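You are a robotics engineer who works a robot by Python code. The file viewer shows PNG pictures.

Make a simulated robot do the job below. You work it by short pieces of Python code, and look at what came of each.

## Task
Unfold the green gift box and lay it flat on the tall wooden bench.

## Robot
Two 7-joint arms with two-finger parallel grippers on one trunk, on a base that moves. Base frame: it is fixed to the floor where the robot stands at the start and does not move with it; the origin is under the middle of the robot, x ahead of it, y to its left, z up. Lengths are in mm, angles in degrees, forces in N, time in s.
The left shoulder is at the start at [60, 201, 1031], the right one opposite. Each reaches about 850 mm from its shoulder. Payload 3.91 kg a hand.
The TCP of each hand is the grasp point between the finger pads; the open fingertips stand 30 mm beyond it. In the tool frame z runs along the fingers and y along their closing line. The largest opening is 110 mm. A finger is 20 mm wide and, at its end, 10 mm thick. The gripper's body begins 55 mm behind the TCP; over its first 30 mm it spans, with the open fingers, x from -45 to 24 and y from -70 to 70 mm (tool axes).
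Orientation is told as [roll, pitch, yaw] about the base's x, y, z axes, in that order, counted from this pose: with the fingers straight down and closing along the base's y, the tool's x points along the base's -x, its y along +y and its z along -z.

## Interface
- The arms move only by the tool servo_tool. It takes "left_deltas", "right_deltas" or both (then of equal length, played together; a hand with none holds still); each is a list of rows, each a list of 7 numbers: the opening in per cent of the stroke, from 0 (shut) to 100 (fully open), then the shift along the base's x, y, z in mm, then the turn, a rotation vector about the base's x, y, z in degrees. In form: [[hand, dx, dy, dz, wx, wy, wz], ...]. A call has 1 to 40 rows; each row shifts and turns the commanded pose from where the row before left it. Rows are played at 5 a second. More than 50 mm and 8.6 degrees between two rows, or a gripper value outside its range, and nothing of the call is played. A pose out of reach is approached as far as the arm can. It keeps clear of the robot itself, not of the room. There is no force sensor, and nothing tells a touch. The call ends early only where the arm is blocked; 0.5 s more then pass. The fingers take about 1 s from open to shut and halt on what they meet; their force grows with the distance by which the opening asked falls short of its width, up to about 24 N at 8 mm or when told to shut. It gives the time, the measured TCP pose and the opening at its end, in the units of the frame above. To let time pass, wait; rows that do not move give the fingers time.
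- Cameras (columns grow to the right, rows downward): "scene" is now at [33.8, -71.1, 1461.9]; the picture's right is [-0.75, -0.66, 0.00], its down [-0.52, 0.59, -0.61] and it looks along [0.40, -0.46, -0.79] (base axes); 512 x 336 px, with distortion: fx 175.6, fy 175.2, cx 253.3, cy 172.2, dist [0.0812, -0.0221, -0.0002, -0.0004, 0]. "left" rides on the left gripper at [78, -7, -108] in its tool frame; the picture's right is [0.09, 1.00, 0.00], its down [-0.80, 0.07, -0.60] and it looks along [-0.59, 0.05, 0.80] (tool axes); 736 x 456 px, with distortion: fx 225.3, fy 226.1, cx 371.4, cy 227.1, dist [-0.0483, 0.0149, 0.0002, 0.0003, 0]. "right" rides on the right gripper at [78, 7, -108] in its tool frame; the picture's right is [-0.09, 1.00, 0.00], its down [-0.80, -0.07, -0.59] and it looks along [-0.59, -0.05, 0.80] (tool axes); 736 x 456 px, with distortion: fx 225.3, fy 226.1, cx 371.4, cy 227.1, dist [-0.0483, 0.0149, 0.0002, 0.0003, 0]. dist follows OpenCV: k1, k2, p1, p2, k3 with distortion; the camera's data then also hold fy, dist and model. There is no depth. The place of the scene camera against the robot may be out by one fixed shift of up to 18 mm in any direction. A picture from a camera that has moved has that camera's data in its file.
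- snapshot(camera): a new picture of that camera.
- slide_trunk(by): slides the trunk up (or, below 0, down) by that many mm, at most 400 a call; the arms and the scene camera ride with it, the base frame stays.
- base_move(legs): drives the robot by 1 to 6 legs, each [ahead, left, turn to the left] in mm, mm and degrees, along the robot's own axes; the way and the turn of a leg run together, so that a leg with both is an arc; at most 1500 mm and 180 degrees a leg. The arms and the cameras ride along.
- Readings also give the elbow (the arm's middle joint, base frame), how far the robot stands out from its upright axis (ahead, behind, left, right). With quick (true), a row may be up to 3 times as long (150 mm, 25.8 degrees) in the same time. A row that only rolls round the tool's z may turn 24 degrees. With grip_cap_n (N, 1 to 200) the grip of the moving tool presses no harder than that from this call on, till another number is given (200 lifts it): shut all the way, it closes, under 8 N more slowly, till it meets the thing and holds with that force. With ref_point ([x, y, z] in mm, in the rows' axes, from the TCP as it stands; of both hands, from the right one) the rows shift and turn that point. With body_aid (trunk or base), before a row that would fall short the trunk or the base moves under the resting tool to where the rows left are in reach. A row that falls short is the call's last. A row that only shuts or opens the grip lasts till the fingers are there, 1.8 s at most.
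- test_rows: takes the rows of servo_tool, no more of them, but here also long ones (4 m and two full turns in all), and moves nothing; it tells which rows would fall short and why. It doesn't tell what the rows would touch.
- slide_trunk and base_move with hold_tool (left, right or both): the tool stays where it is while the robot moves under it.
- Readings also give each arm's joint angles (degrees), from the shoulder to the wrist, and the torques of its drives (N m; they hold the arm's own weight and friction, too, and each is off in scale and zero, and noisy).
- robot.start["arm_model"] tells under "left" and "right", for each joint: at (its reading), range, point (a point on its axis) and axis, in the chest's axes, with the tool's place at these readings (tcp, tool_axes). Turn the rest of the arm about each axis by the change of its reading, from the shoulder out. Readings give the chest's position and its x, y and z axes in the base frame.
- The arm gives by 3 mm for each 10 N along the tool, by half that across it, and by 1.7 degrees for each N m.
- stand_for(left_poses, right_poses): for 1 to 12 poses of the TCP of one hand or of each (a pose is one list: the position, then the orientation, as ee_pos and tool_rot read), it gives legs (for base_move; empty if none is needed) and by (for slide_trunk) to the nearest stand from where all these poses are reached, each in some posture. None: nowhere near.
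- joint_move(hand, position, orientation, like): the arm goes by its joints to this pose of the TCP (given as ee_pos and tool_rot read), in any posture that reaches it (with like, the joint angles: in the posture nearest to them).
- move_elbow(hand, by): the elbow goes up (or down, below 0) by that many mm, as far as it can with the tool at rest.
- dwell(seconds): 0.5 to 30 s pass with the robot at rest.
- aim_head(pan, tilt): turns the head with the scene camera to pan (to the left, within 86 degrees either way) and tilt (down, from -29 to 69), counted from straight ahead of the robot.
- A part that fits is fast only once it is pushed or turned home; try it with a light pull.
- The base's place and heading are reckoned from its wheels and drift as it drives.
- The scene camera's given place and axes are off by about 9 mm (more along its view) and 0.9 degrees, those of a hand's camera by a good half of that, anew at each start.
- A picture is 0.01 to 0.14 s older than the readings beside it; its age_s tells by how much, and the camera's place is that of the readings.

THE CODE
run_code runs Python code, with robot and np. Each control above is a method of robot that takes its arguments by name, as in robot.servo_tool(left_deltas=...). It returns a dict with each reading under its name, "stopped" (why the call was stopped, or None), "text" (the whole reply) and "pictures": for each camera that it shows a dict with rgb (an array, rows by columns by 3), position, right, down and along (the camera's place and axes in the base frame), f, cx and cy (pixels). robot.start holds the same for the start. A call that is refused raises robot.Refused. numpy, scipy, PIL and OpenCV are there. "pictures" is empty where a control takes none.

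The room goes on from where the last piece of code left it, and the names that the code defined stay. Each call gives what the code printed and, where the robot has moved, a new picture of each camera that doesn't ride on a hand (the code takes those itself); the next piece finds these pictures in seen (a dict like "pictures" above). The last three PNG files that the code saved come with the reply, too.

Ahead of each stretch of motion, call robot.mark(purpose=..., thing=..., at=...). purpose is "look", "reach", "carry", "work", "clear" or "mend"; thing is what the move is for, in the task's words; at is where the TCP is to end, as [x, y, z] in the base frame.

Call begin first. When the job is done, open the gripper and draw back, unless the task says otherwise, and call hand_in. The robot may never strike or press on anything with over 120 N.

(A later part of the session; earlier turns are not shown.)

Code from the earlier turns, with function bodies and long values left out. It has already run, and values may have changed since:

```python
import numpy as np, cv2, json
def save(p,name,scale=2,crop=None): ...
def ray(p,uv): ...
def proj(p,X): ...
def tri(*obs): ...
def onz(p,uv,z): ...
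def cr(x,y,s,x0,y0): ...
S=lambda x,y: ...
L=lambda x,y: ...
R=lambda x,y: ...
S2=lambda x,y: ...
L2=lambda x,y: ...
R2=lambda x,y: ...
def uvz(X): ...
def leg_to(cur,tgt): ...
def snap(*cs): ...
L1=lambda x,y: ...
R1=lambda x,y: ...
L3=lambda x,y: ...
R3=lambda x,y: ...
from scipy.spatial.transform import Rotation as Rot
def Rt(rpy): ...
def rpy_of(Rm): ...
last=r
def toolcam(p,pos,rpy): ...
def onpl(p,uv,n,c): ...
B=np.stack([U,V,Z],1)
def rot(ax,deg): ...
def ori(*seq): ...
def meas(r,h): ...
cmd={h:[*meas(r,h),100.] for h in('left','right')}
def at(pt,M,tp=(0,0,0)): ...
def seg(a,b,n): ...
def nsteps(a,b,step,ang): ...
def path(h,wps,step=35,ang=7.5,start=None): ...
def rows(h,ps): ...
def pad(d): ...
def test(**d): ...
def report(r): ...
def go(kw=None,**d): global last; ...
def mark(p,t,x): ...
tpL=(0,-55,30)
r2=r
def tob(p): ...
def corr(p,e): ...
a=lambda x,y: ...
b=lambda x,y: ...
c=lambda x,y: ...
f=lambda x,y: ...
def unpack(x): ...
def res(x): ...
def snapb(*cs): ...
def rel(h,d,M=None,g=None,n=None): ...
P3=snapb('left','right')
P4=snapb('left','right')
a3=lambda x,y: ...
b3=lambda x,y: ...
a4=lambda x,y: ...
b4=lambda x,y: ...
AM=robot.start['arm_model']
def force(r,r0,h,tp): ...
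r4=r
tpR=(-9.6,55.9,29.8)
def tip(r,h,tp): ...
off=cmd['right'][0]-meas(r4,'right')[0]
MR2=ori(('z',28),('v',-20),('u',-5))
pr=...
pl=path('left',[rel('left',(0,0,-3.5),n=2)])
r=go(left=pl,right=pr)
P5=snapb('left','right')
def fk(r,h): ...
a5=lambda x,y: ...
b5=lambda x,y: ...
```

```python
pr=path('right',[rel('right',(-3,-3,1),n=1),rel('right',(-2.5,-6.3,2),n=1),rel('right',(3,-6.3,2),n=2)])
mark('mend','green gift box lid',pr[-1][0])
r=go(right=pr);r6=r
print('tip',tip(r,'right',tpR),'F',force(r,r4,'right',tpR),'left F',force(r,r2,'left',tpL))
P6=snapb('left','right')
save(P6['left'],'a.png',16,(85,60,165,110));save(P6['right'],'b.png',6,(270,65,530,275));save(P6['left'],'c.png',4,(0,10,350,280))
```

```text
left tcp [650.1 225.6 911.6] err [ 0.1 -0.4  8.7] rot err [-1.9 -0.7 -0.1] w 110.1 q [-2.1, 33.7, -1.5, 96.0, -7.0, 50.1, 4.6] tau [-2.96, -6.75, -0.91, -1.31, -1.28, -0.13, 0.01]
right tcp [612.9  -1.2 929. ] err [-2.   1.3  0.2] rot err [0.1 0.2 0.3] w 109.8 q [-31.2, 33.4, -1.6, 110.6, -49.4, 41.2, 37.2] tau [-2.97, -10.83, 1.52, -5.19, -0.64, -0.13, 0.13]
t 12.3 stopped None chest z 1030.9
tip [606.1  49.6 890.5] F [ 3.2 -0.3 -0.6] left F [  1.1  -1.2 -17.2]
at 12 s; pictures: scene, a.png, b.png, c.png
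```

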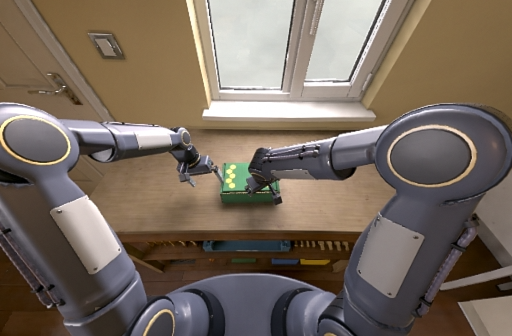

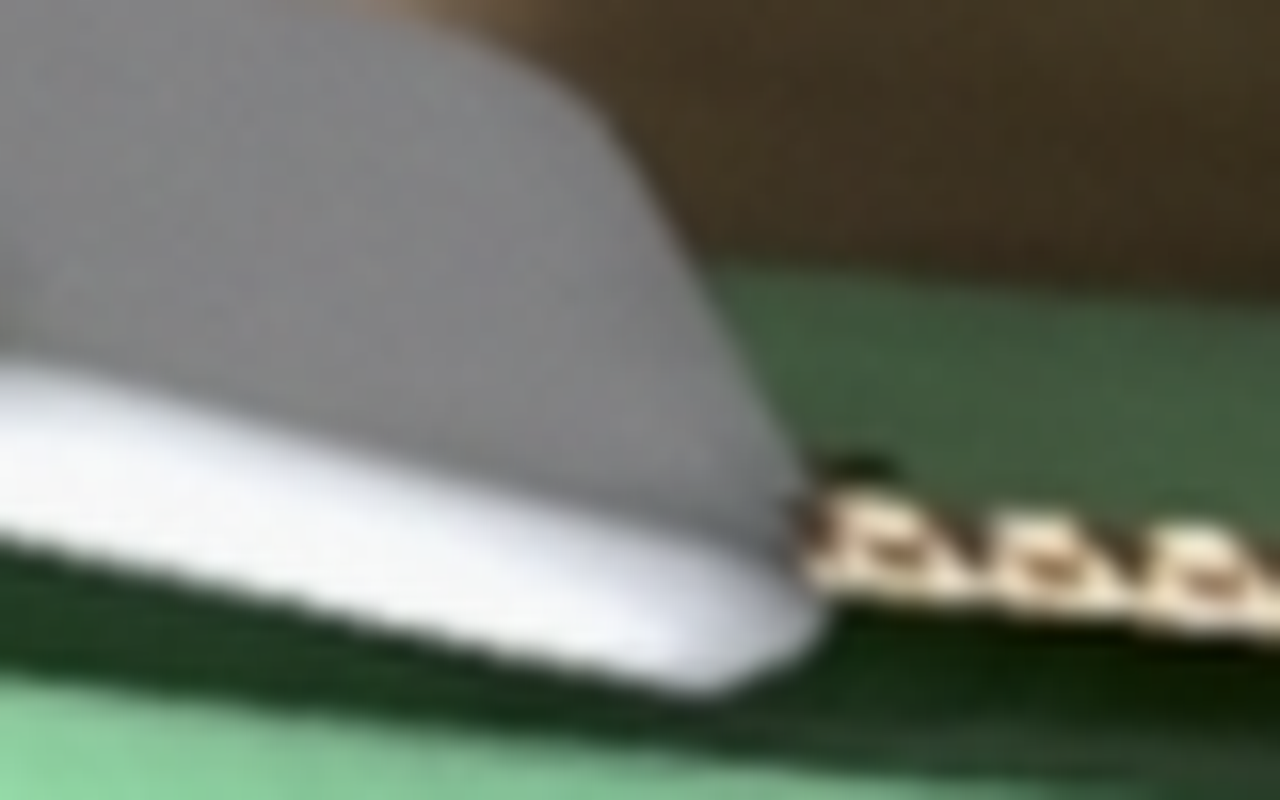

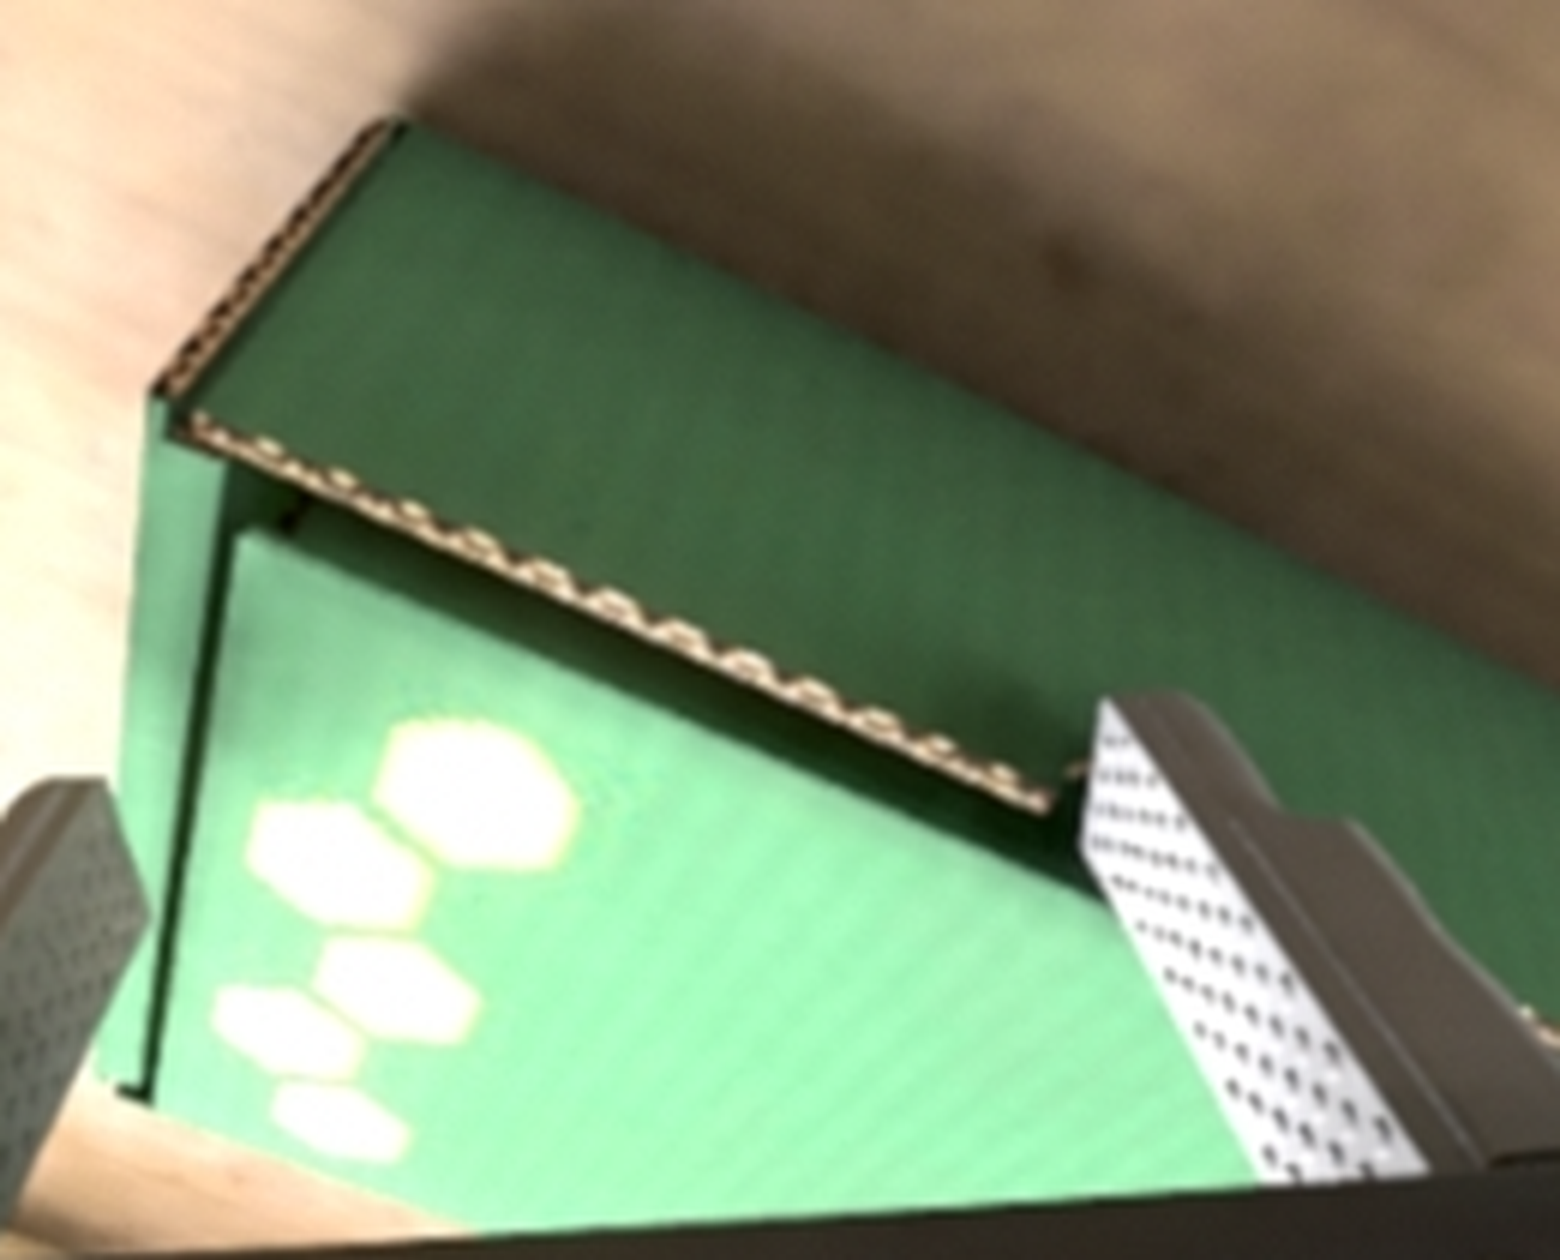

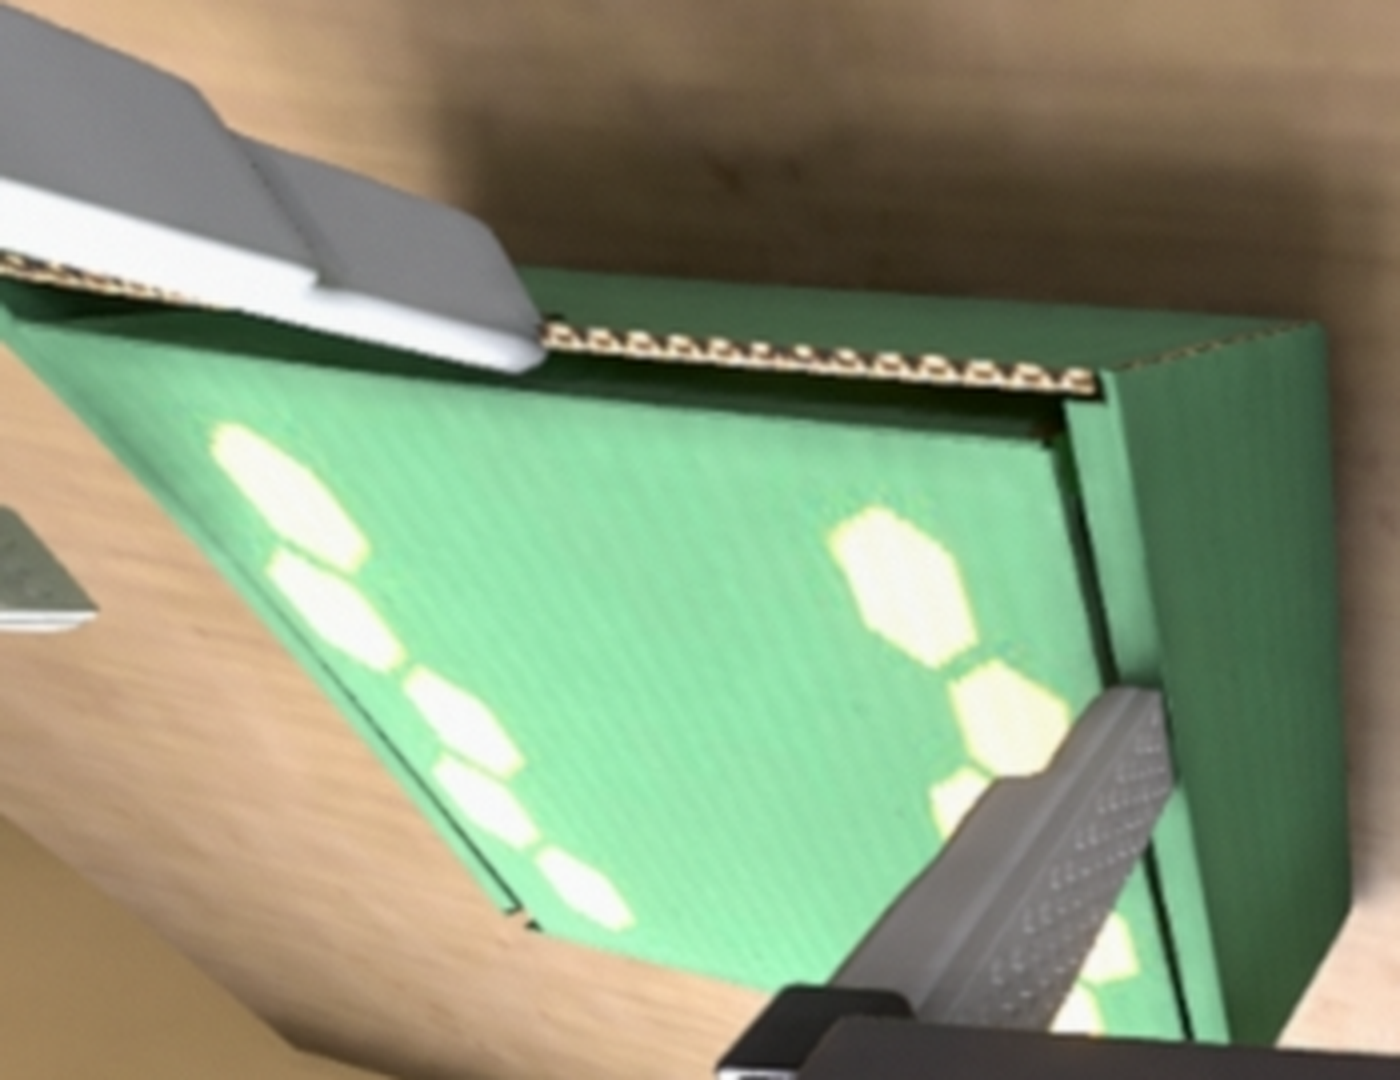

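```python
pr=path('right',[rel('right',(1.5,0,4),n=2),rel('right',(5,0,18),n=4)])
mark('work','green gift box lid',pr[-1][0])
r=go(right=pr);r7=r
print('tip',tip(r,'right',tpR),'F',force(r,r4,'right',tpR),'left F',force(r,r2,'left',tpL))
P7=snapb('left','right')
save(P7['right'],'b.png',6,(270,65,530,275));save(P7['left'],'c.png',4,(0,10,350,280))
```

```text
left tcp [650.3 225.5 911.6] err [ 0.3 -0.5  8.7] rot err [-1.9 -0.7 -0.1] w 110.1 q [-2.2, 33.7, -1.5, 96.1, -7.0, 50.0, 4.7] tau [-2.93, -6.48, -0.91, -1.34, -1.27, 0.15, -0.03]
right tcp [619.2  -1.6 947.8] err [-0.8  0.8  1. ] rot err [ 0.1 -0.2 -0.1] w 109.8 q [-30.9, 31.9, -0.6, 108.5, -47.5, 44.1, 34.7] tau [-4.1, -10.47, 1.84, -3.87, -0.46, -0.12, 0.08]
t 14.5 stopped None chest z 1031.7
tip [612.8  49.2 909.2] F [ 1.6  0.3 -1.3] left F [  0.1  -0.9 -16.3]
at 15 s; pictures: scene, b.png, c.png
```

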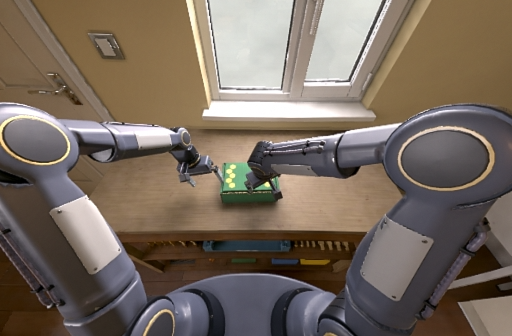

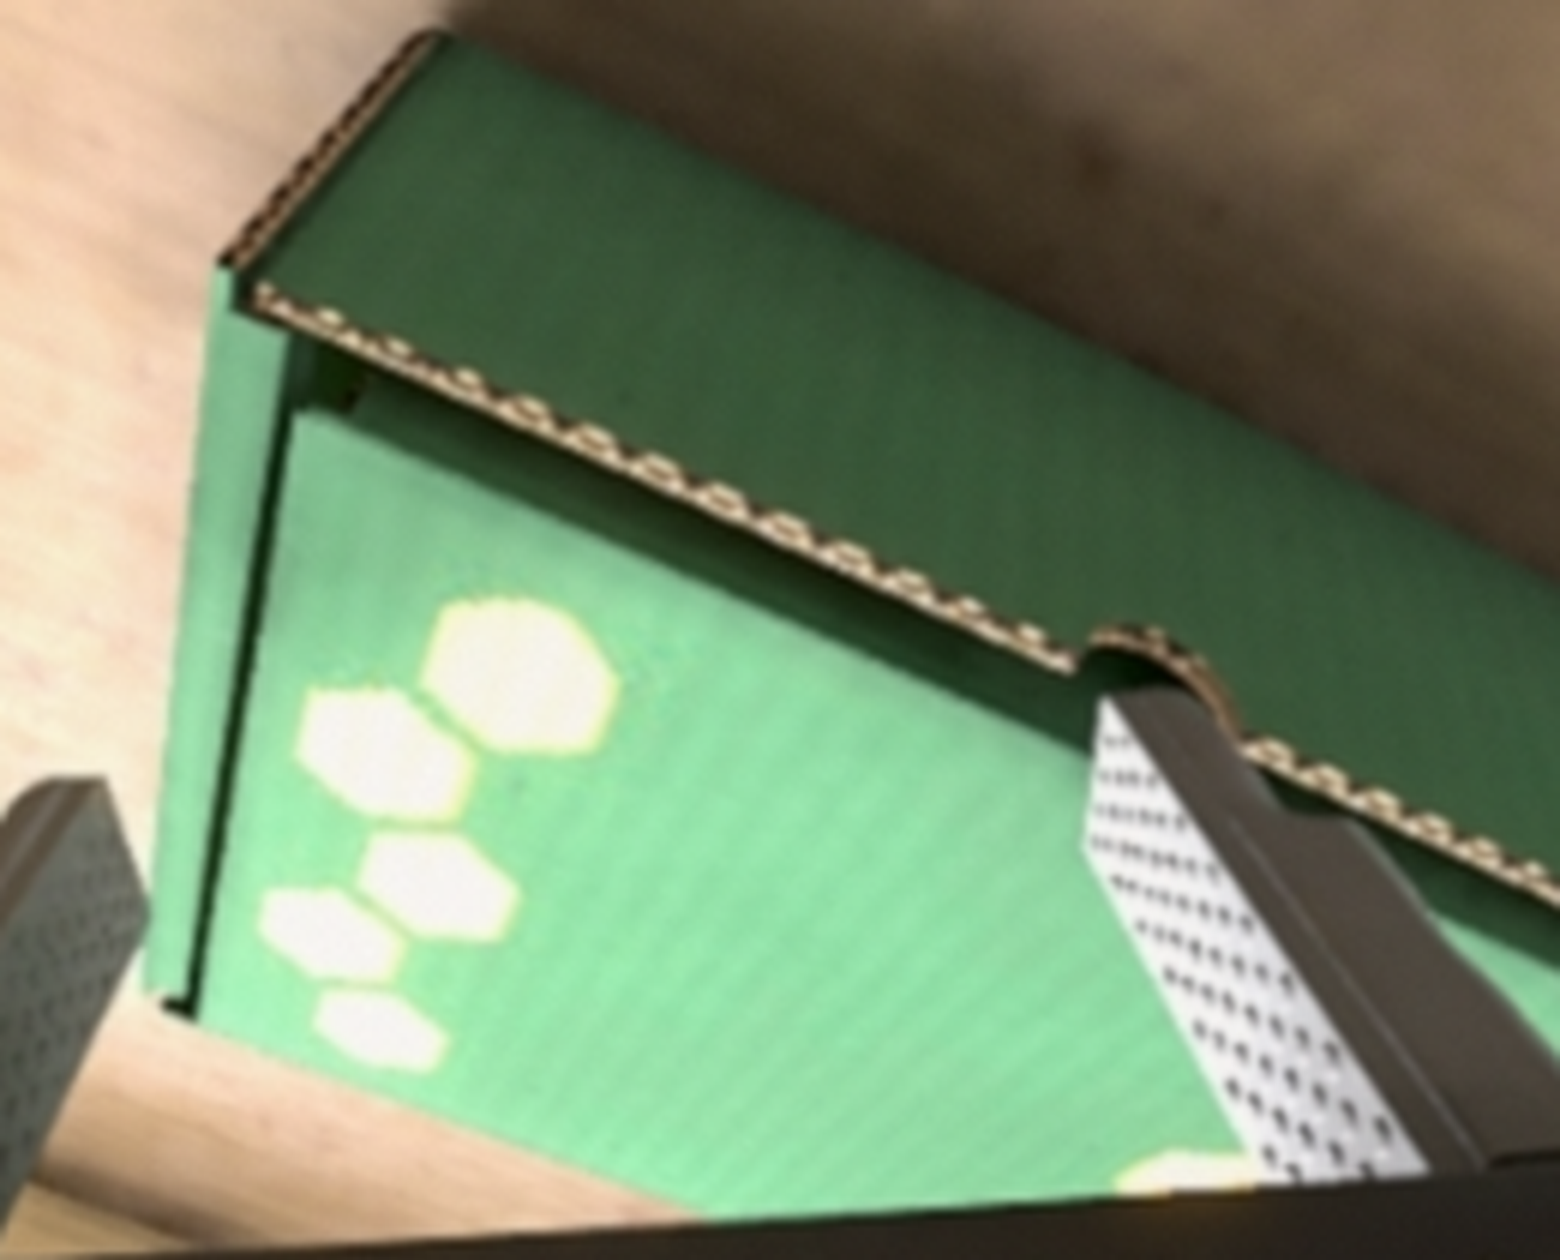

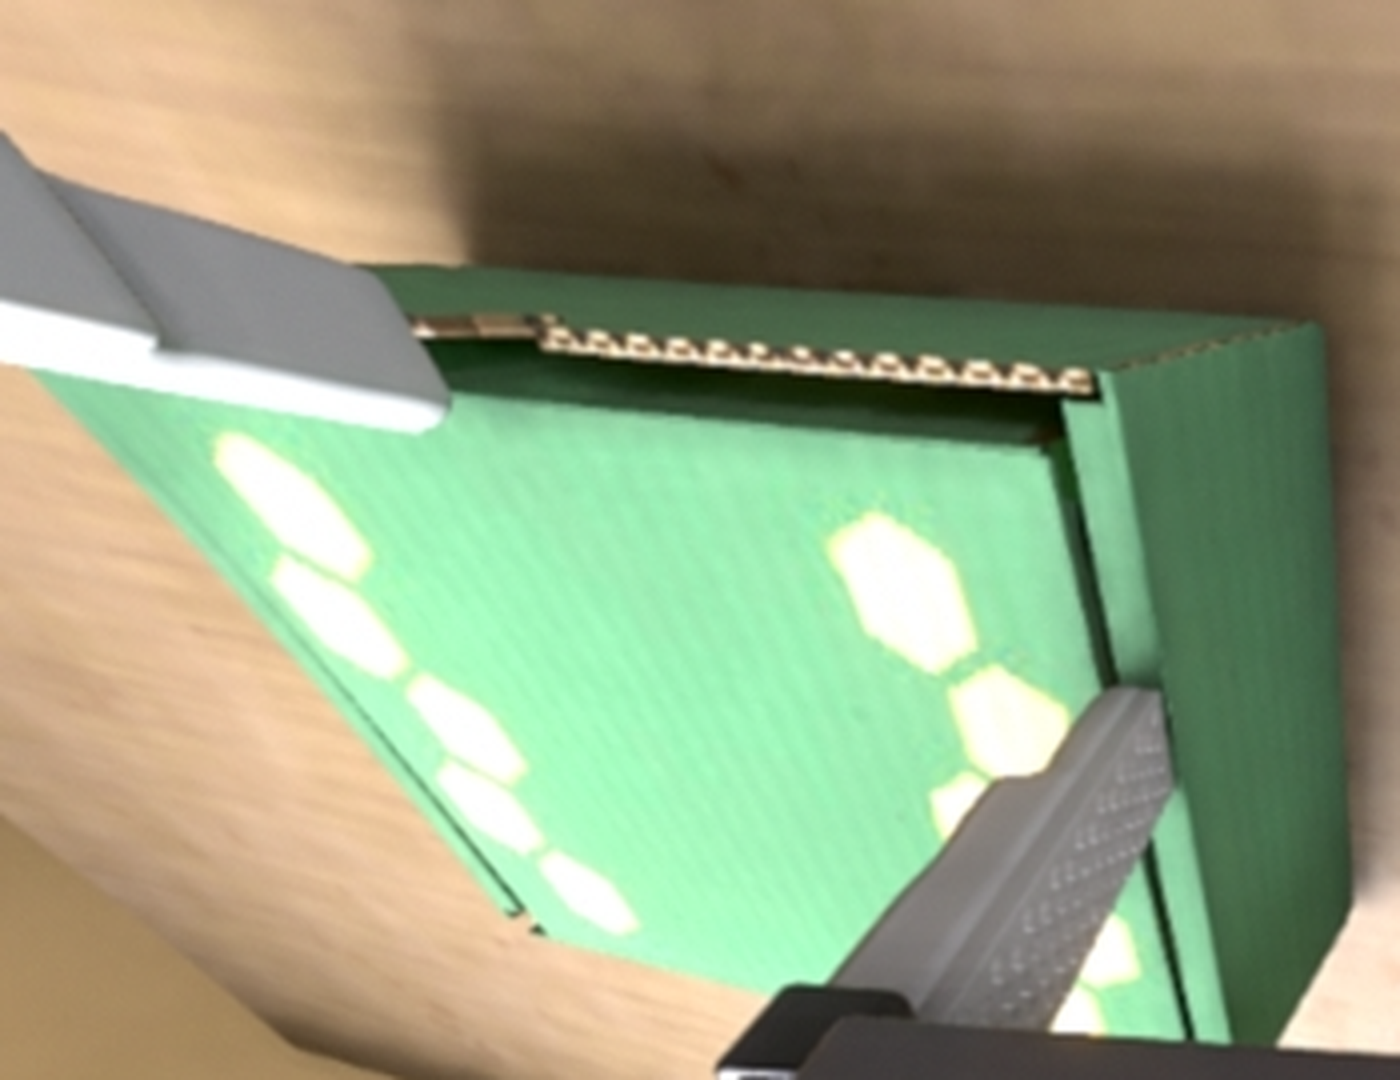

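```python
a7=lambda x,y:(P7['left'],cr(x,y,4,0,10));b7=lambda x,y:(P7['right'],cr(x,y,6,270,65))
print('vertex',tri(a7(422,433),b7(1084,848)),'notchL',tri(a7(538,337),b7(1243,748)),'hexR1',tri(a7(293,507),b7(520,676)),'hexR5',tri(a7(589,890),b7(378,1028)))
print('FRt',onz(*b7(213,268),895.3),'FLt',onz(*a7(1116,372),895.3),'BRt',onz(*b7(143,985),895.3))
print('wall inner',onz(*a7(800,368),895),onz(*a7(1060,393),895),onz(*b7(700,515),895),onz(*b7(1060,672),895))
for z in(896,898,900):print('lid edge',z,onz(*a7(800,428),z),onz(*a7(1050,458),z),onz(*a7(480,395),z),onz(*b7(700,582),z),onz(*b7(1060,745),z),onz(*b7(298,410),z))
save(P7['left'],'a.png',12,(180,85,300,150));save(P7['right'],'b.png',14,(295,95,375,165))
```

```text
vertex (array([613.7,  49.5, 908.3]), [0.4, 0.4]) notchL (array([600.7,  62.5, 894.6]), [0.1, 0.1]) hexR1 (array([637.5, -18.2, 896.8]), [0.4, 0.4]) hexR5 (array([734. , -14.4, 894.5]), [0.2, 0.2])
FRt [603.9 -64.8 895.3] FLt [594.9 166.  895.3] BRt [750.7 -57.9 895.3]
wall inner [599.8 112.6 895. ] [598.5 156.5 895. ] [605.2  -7.7 895. ] [602.4  37.9 895. ]
lid edge 896 [608.1 110.  896. ] [607.2 153.8 896. ] [610.8  45.4 896. ] [612.5  -4.  896. ] [610.8  44.1 896. ] [615.  -52.8 896. ]
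lid edge 898 [607.5 112.3 898. ] [606.6 155.3 898. ] [610.1  48.7 898. ] [611.   -4.4 898. ] [609.3  43.  898. ] [613.5 -52.4 898. ]
lid edge 900 [606.9 114.6 900. ] [606.  156.9 900. ] [609.5  52.1 900. ] [609.5  -4.7 900. ] [607.8  41.9 900. ] [612. -52. 900.]
at 15 s; pictures: a.png, b.png
```

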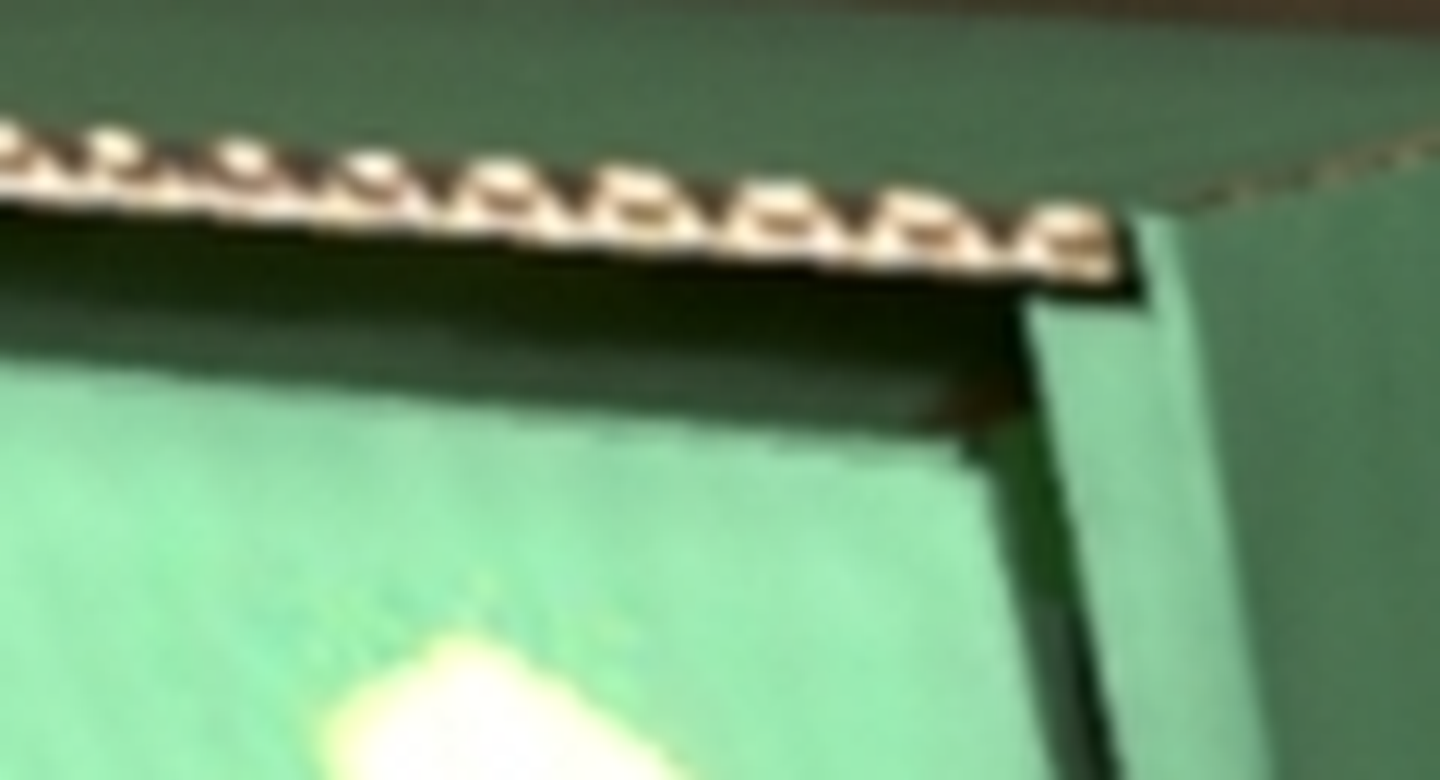

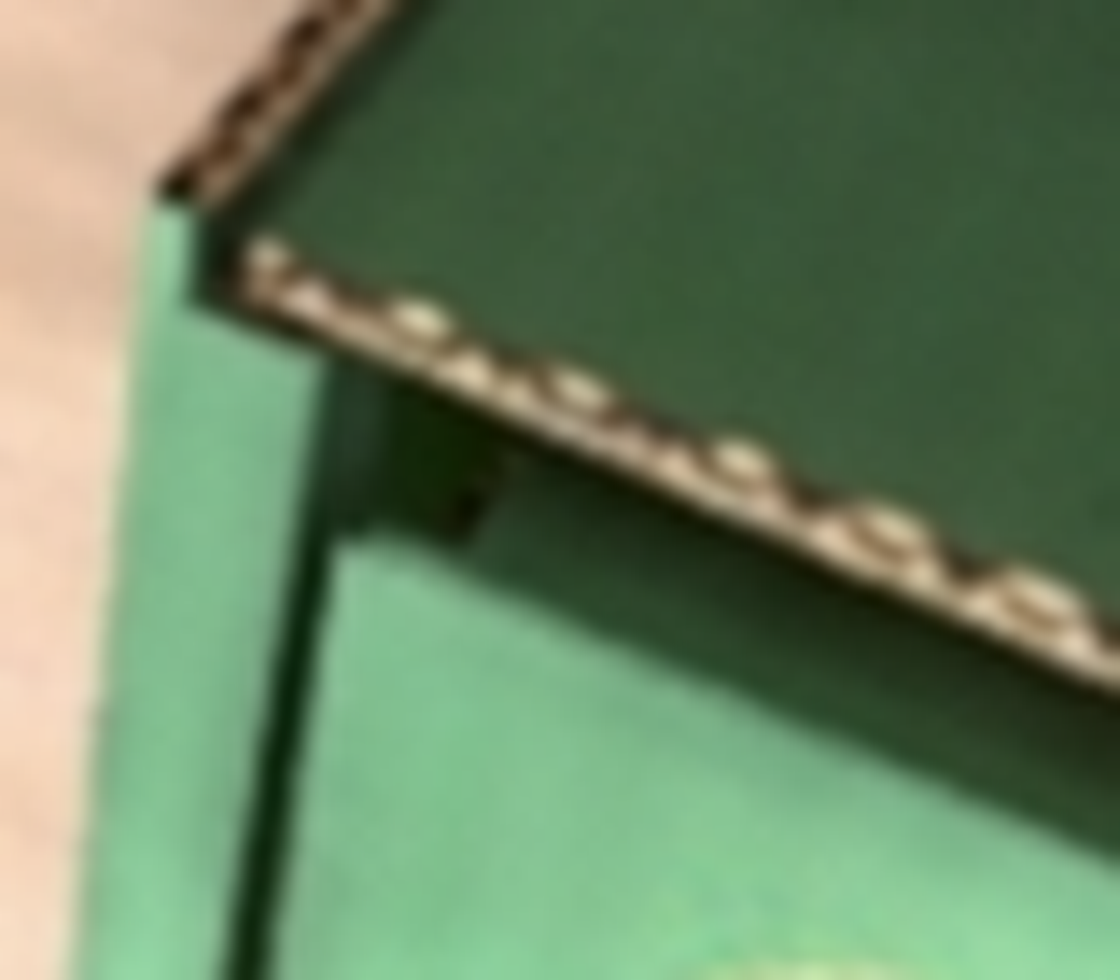

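```python
def offs(h): return cmd[h][0]-meas(last,h)[0]
off=offs('right')
W_=lambda p,M,tp,g,n=None,o=0:((at(p,M,tp)+o,M,g)+((n,) if n else ()))
pr=path('right',[W_((603,49.8,903),MR2,tpR,100,1,off),W_((604,50,892),MR2,tpR,100,2,off),W_((615,54.5,892.5),MR2,tpR,100,4,off)])
mark('work','green gift box lid',pr[-1][0])
r=go(right=pr);r8=r
print('tip',tip(r,'right',tpR),'F',force(r,r7,'right',tpR),force(r,r4,'right',tpR),'left F',force(r,r2,'left',tpL))
P8=snapb('left','right')
save(P8['right'],'b.png',6,(270,65,530,275));save(P8['left'],'c.png',4,(0,10,350,280))
```

```text
left tcp [651.2 227.7 909.8] err [1.2 1.7 6.9] rot err [-1.7 -0.8  0.2] w 110.1 q [-2.3, 33.7, -1.6, 96.0, -7.1, 49.8, 5.0] tau [-3.57, -6.21, -0.31, -0.38, -1.07, 0.59, -0.21]
right tcp [619.4   2.6 930.8] err [-3.  -0.4  0.7] rot err [-0.2  0.5  0.6] w 109.5 q [-31.0, 34.6, -1.4, 108.6, -48.8, 42.1, 36.0] tau [-4.05, -11.37, 3.0, -6.47, -0.45, -1.12, 0.32]
t 16.2 stopped None chest z 1031.8
tip [612.   53.1 892. ] F [2.7 3.2 1.6] [4.3 3.6 0.2] left F [ -1.9  -1.9 -16. ]
at 16 s; pictures: scene, b.png, c.png
```

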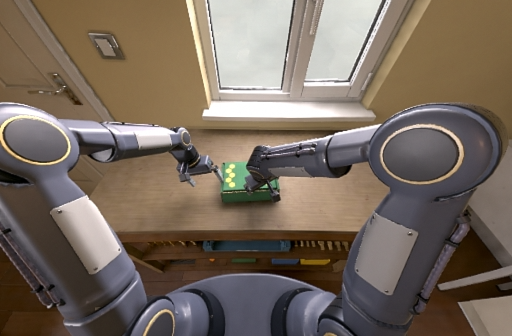

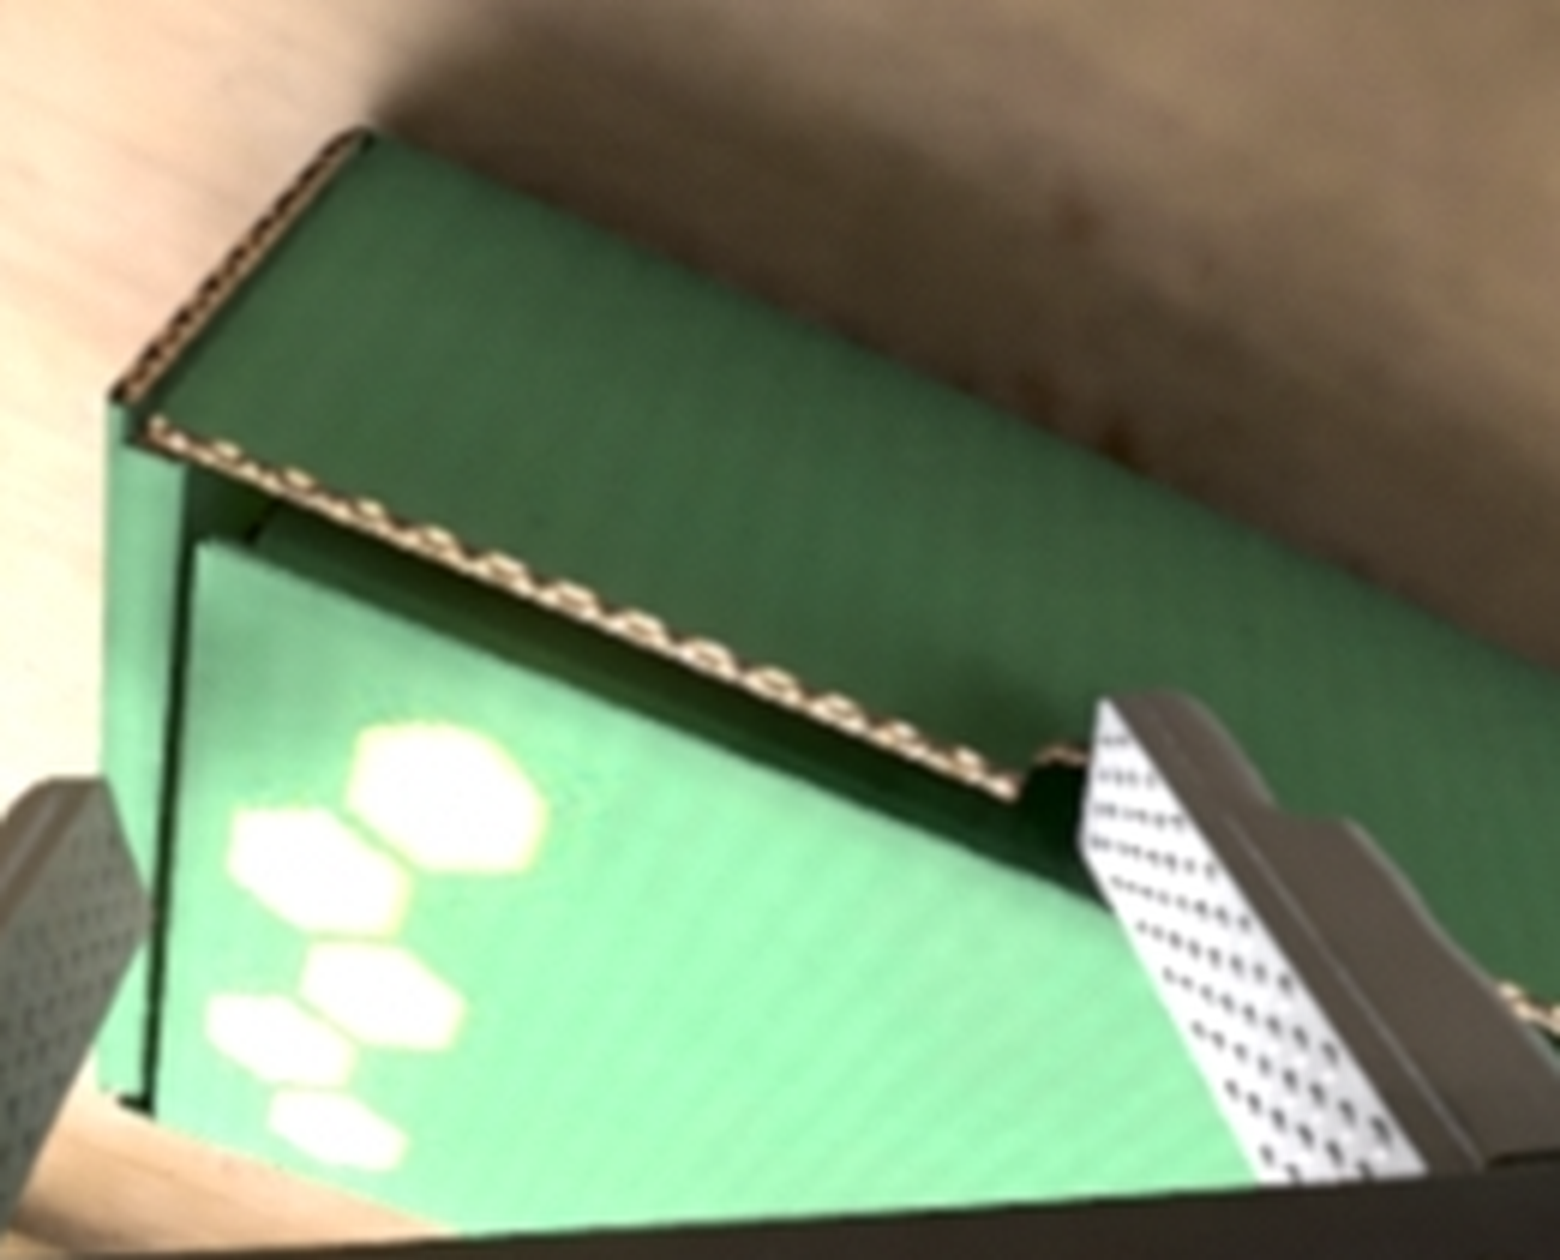

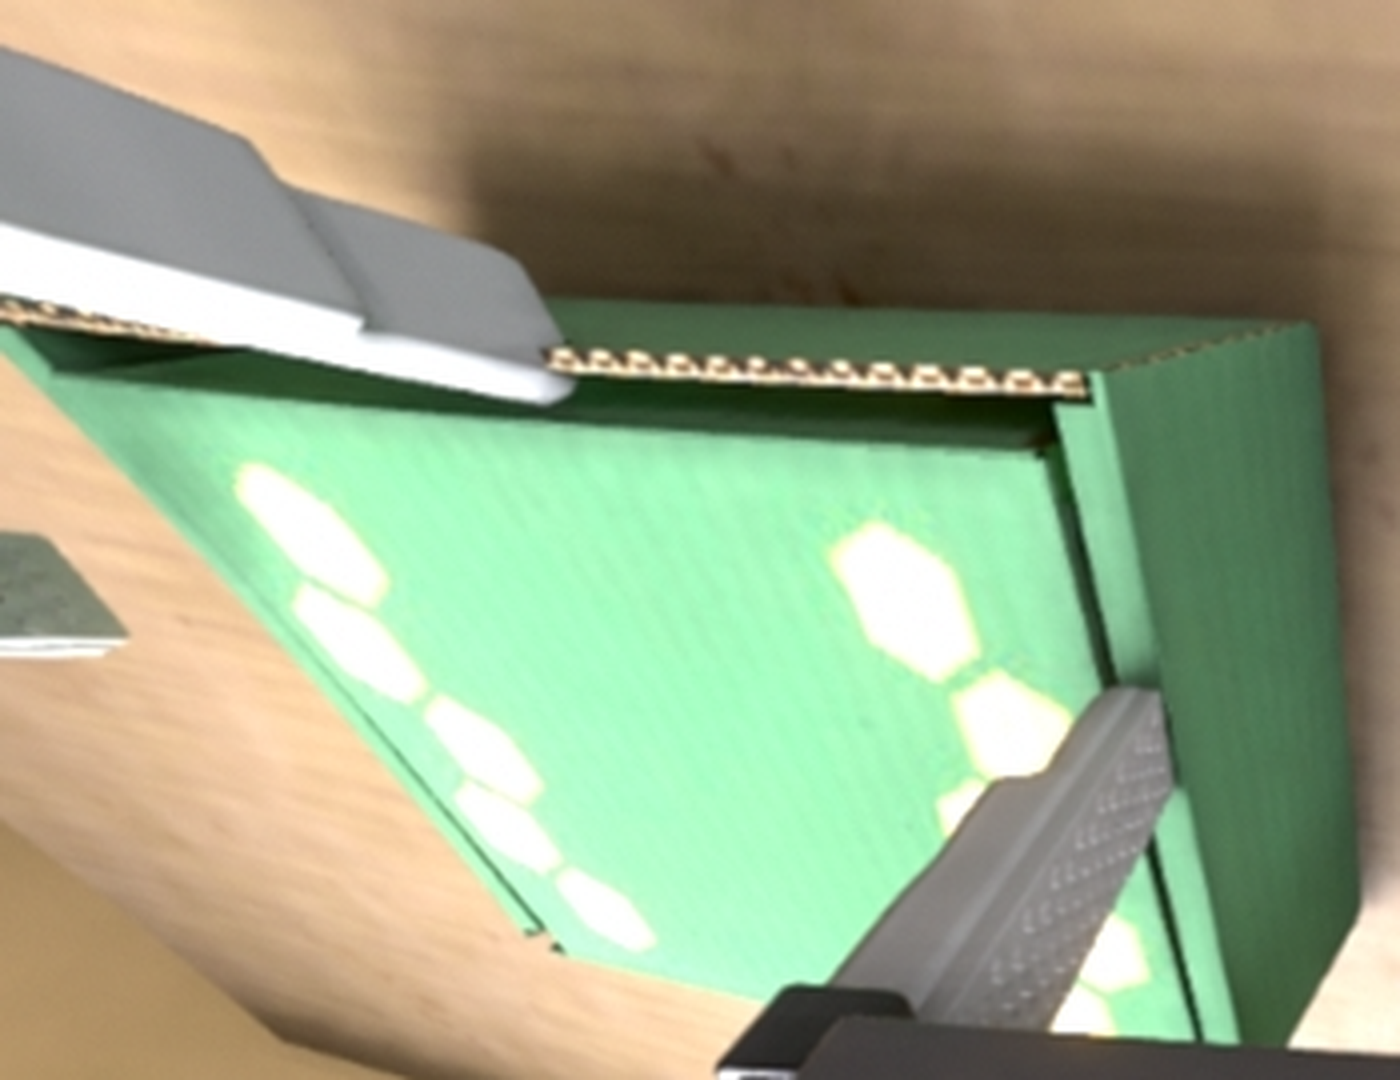

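```python
a8=lambda x,y:(P8['left'],cr(x,y,4,0,10));b8=lambda x,y:(P8['right'],cr(x,y,6,270,65))
print('hexR1',tri(a8(312,536),b8(447,797)),'hexR5',tri(a8(606,908),b8(337,1128)))
print('FRt',onz(*b8(108,402),895.3),'FLt',onz(*a8(1108,372),895.3),'BRt',onz(*b8(100,1088),895.3))
print('wall inner',onz(*a8(800,385),895),onz(*a8(1060,398),895),onz(*b8(600,632),895),onz(*b8(1010,800),895))
print('lid edge',onz(*a8(800,440),897),onz(*a8(1045,462),897),onz(*b8(600,705),897),onz(*b8(1060,888),897))
print(tip(r,'left',(0,-55.9,29.8)))
```

```text
hexR1 (array([643.5, -17.2, 899.4]), [0.8, 0.8]) hexR5 (array([738.7, -10. , 897.1]), [0.2, 0.2])
FRt [613.3 -64.5 895.3] FLt [595.6 161.3 895.3] BRt [762.8 -52.9 895.3]
wall inner [603.2 107.7 895. ] [599.9 152.8 895. ] [612.9  -9.7 895. ] [608.7  39.3 895. ]
lid edge [610.8 106.5 897. ] [608.3 150.1 897. ] [620.5  -6.1 897. ] [615.3  51.  897. ]
[651.7 166.4 894.1]
at 16 s; pictures: none, as the robot has not moved
```

```python
off=offs('right')+np.array([-1.5,-0.5,0])
byaw=4.4
MR3=lambda p:ori(('z',90),('v',-p),('z',byaw))
tpF=(0,-23.4,29.8)
pr=path('right',[rel('right',(-5,-2,6),n=1),rel('right',(-8,0,24),n=1),W_((605,105,904),MR3(25),tpF,41,9,off)])
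pl=path('left',[rel('left',(0,0,-2),n=2)])
for q in pr:
    w=q[2]*.55;print([(q[0]+q[1]@[sx,sy*(w+(9 if o else 0)),30]).round(0) for sx,sy,o in((10,1,1),(-10,1,0),(10,-1,0))])
test(right=pr)
```

```text
[array([591.,  49., 890.]), array([612.,  51., 898.]), array([644., -54., 918.])]
[array([588.,  51., 908.]), array([609.,  53., 916.]), array([641., -52., 936.])]
[array([580.,  54., 904.]), array([600.,  59., 911.]), array([640., -35., 934.])]
[array([574.,  57., 899.]), array([593.,  64., 907.]), array([639., -18., 931.])]
[array([568.,  60., 896.]), array([587.,  70., 903.]), array([637.,  -1., 928.])]
[array([564.,  63., 892.]), array([581.,  76., 899.]), array([634.,  16., 924.])]
[array([561.,  67., 889.]), array([577.,  82., 895.]), array([630.,  33., 921.])]
[array([559.,  72., 886.]), array([573.,  88., 892.]), array([625.,  49., 916.])]
[array([558.,  77., 884.]), array([569.,  95., 889.]), array([619.,  65., 912.])]
[array([558.,  84., 882.]), array([567., 103., 886.]), array([613.,  80., 908.])]
[array([558.,  91., 880.]), array([564., 112., 884.]), array([607.,  95., 903.])]
every row is in reach
at 16 s; pictures: scene
```

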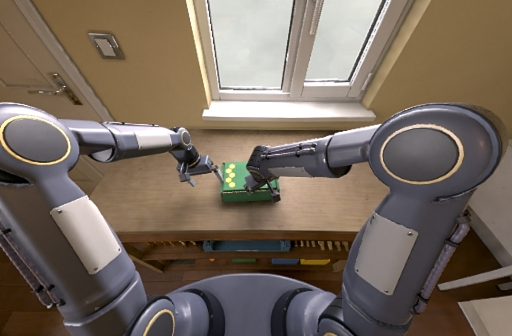

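```python
mark('reach','green gift box front wall',pr[-1][0])
r=go(left=pl,right=pr);r9=r
print('tip',tip(r,'right',tpF),'left F',force(r,r2,'left',tpL),tip(r,'left',(0,-55.9,29.8)))
P9=snapb('left','right')
save(P9['right'],'b.png',5,(230,60,510,290));save(P9['left'],'c.png',4,(0,10,350,280))
```

```text
left tcp [651.  227.3 909.7] err [1.  1.3 8.8] rot err [-2.3 -0.8  0.2] w 110.1 q [-1.9, 33.6, -1.4, 96.3, -6.7, 49.5, 4.6] tau [-2.78, -4.49, -1.29, 0.28, -1.51, 0.7, -0.12]
right tcp [571.8 103.2 921.8] err [-1.   0.9  1.4] rot err [ 0.  -0.2  0.3] w 45.7 q [-37.2, 39.9, 9.1, 111.6, -63.4, 40.7, -0.9] tau [-3.62, -11.99, 2.42, -3.75, -0.42, 0.0, 0.02]
t 18.9 stopped None chest z 1031.8
tip [605.5 105.9 904.8] left F [ -2.   -1.3 -19.7] [651.4 165.8 894.6]
at 19 s; pictures: scene, b.png, c.png
```

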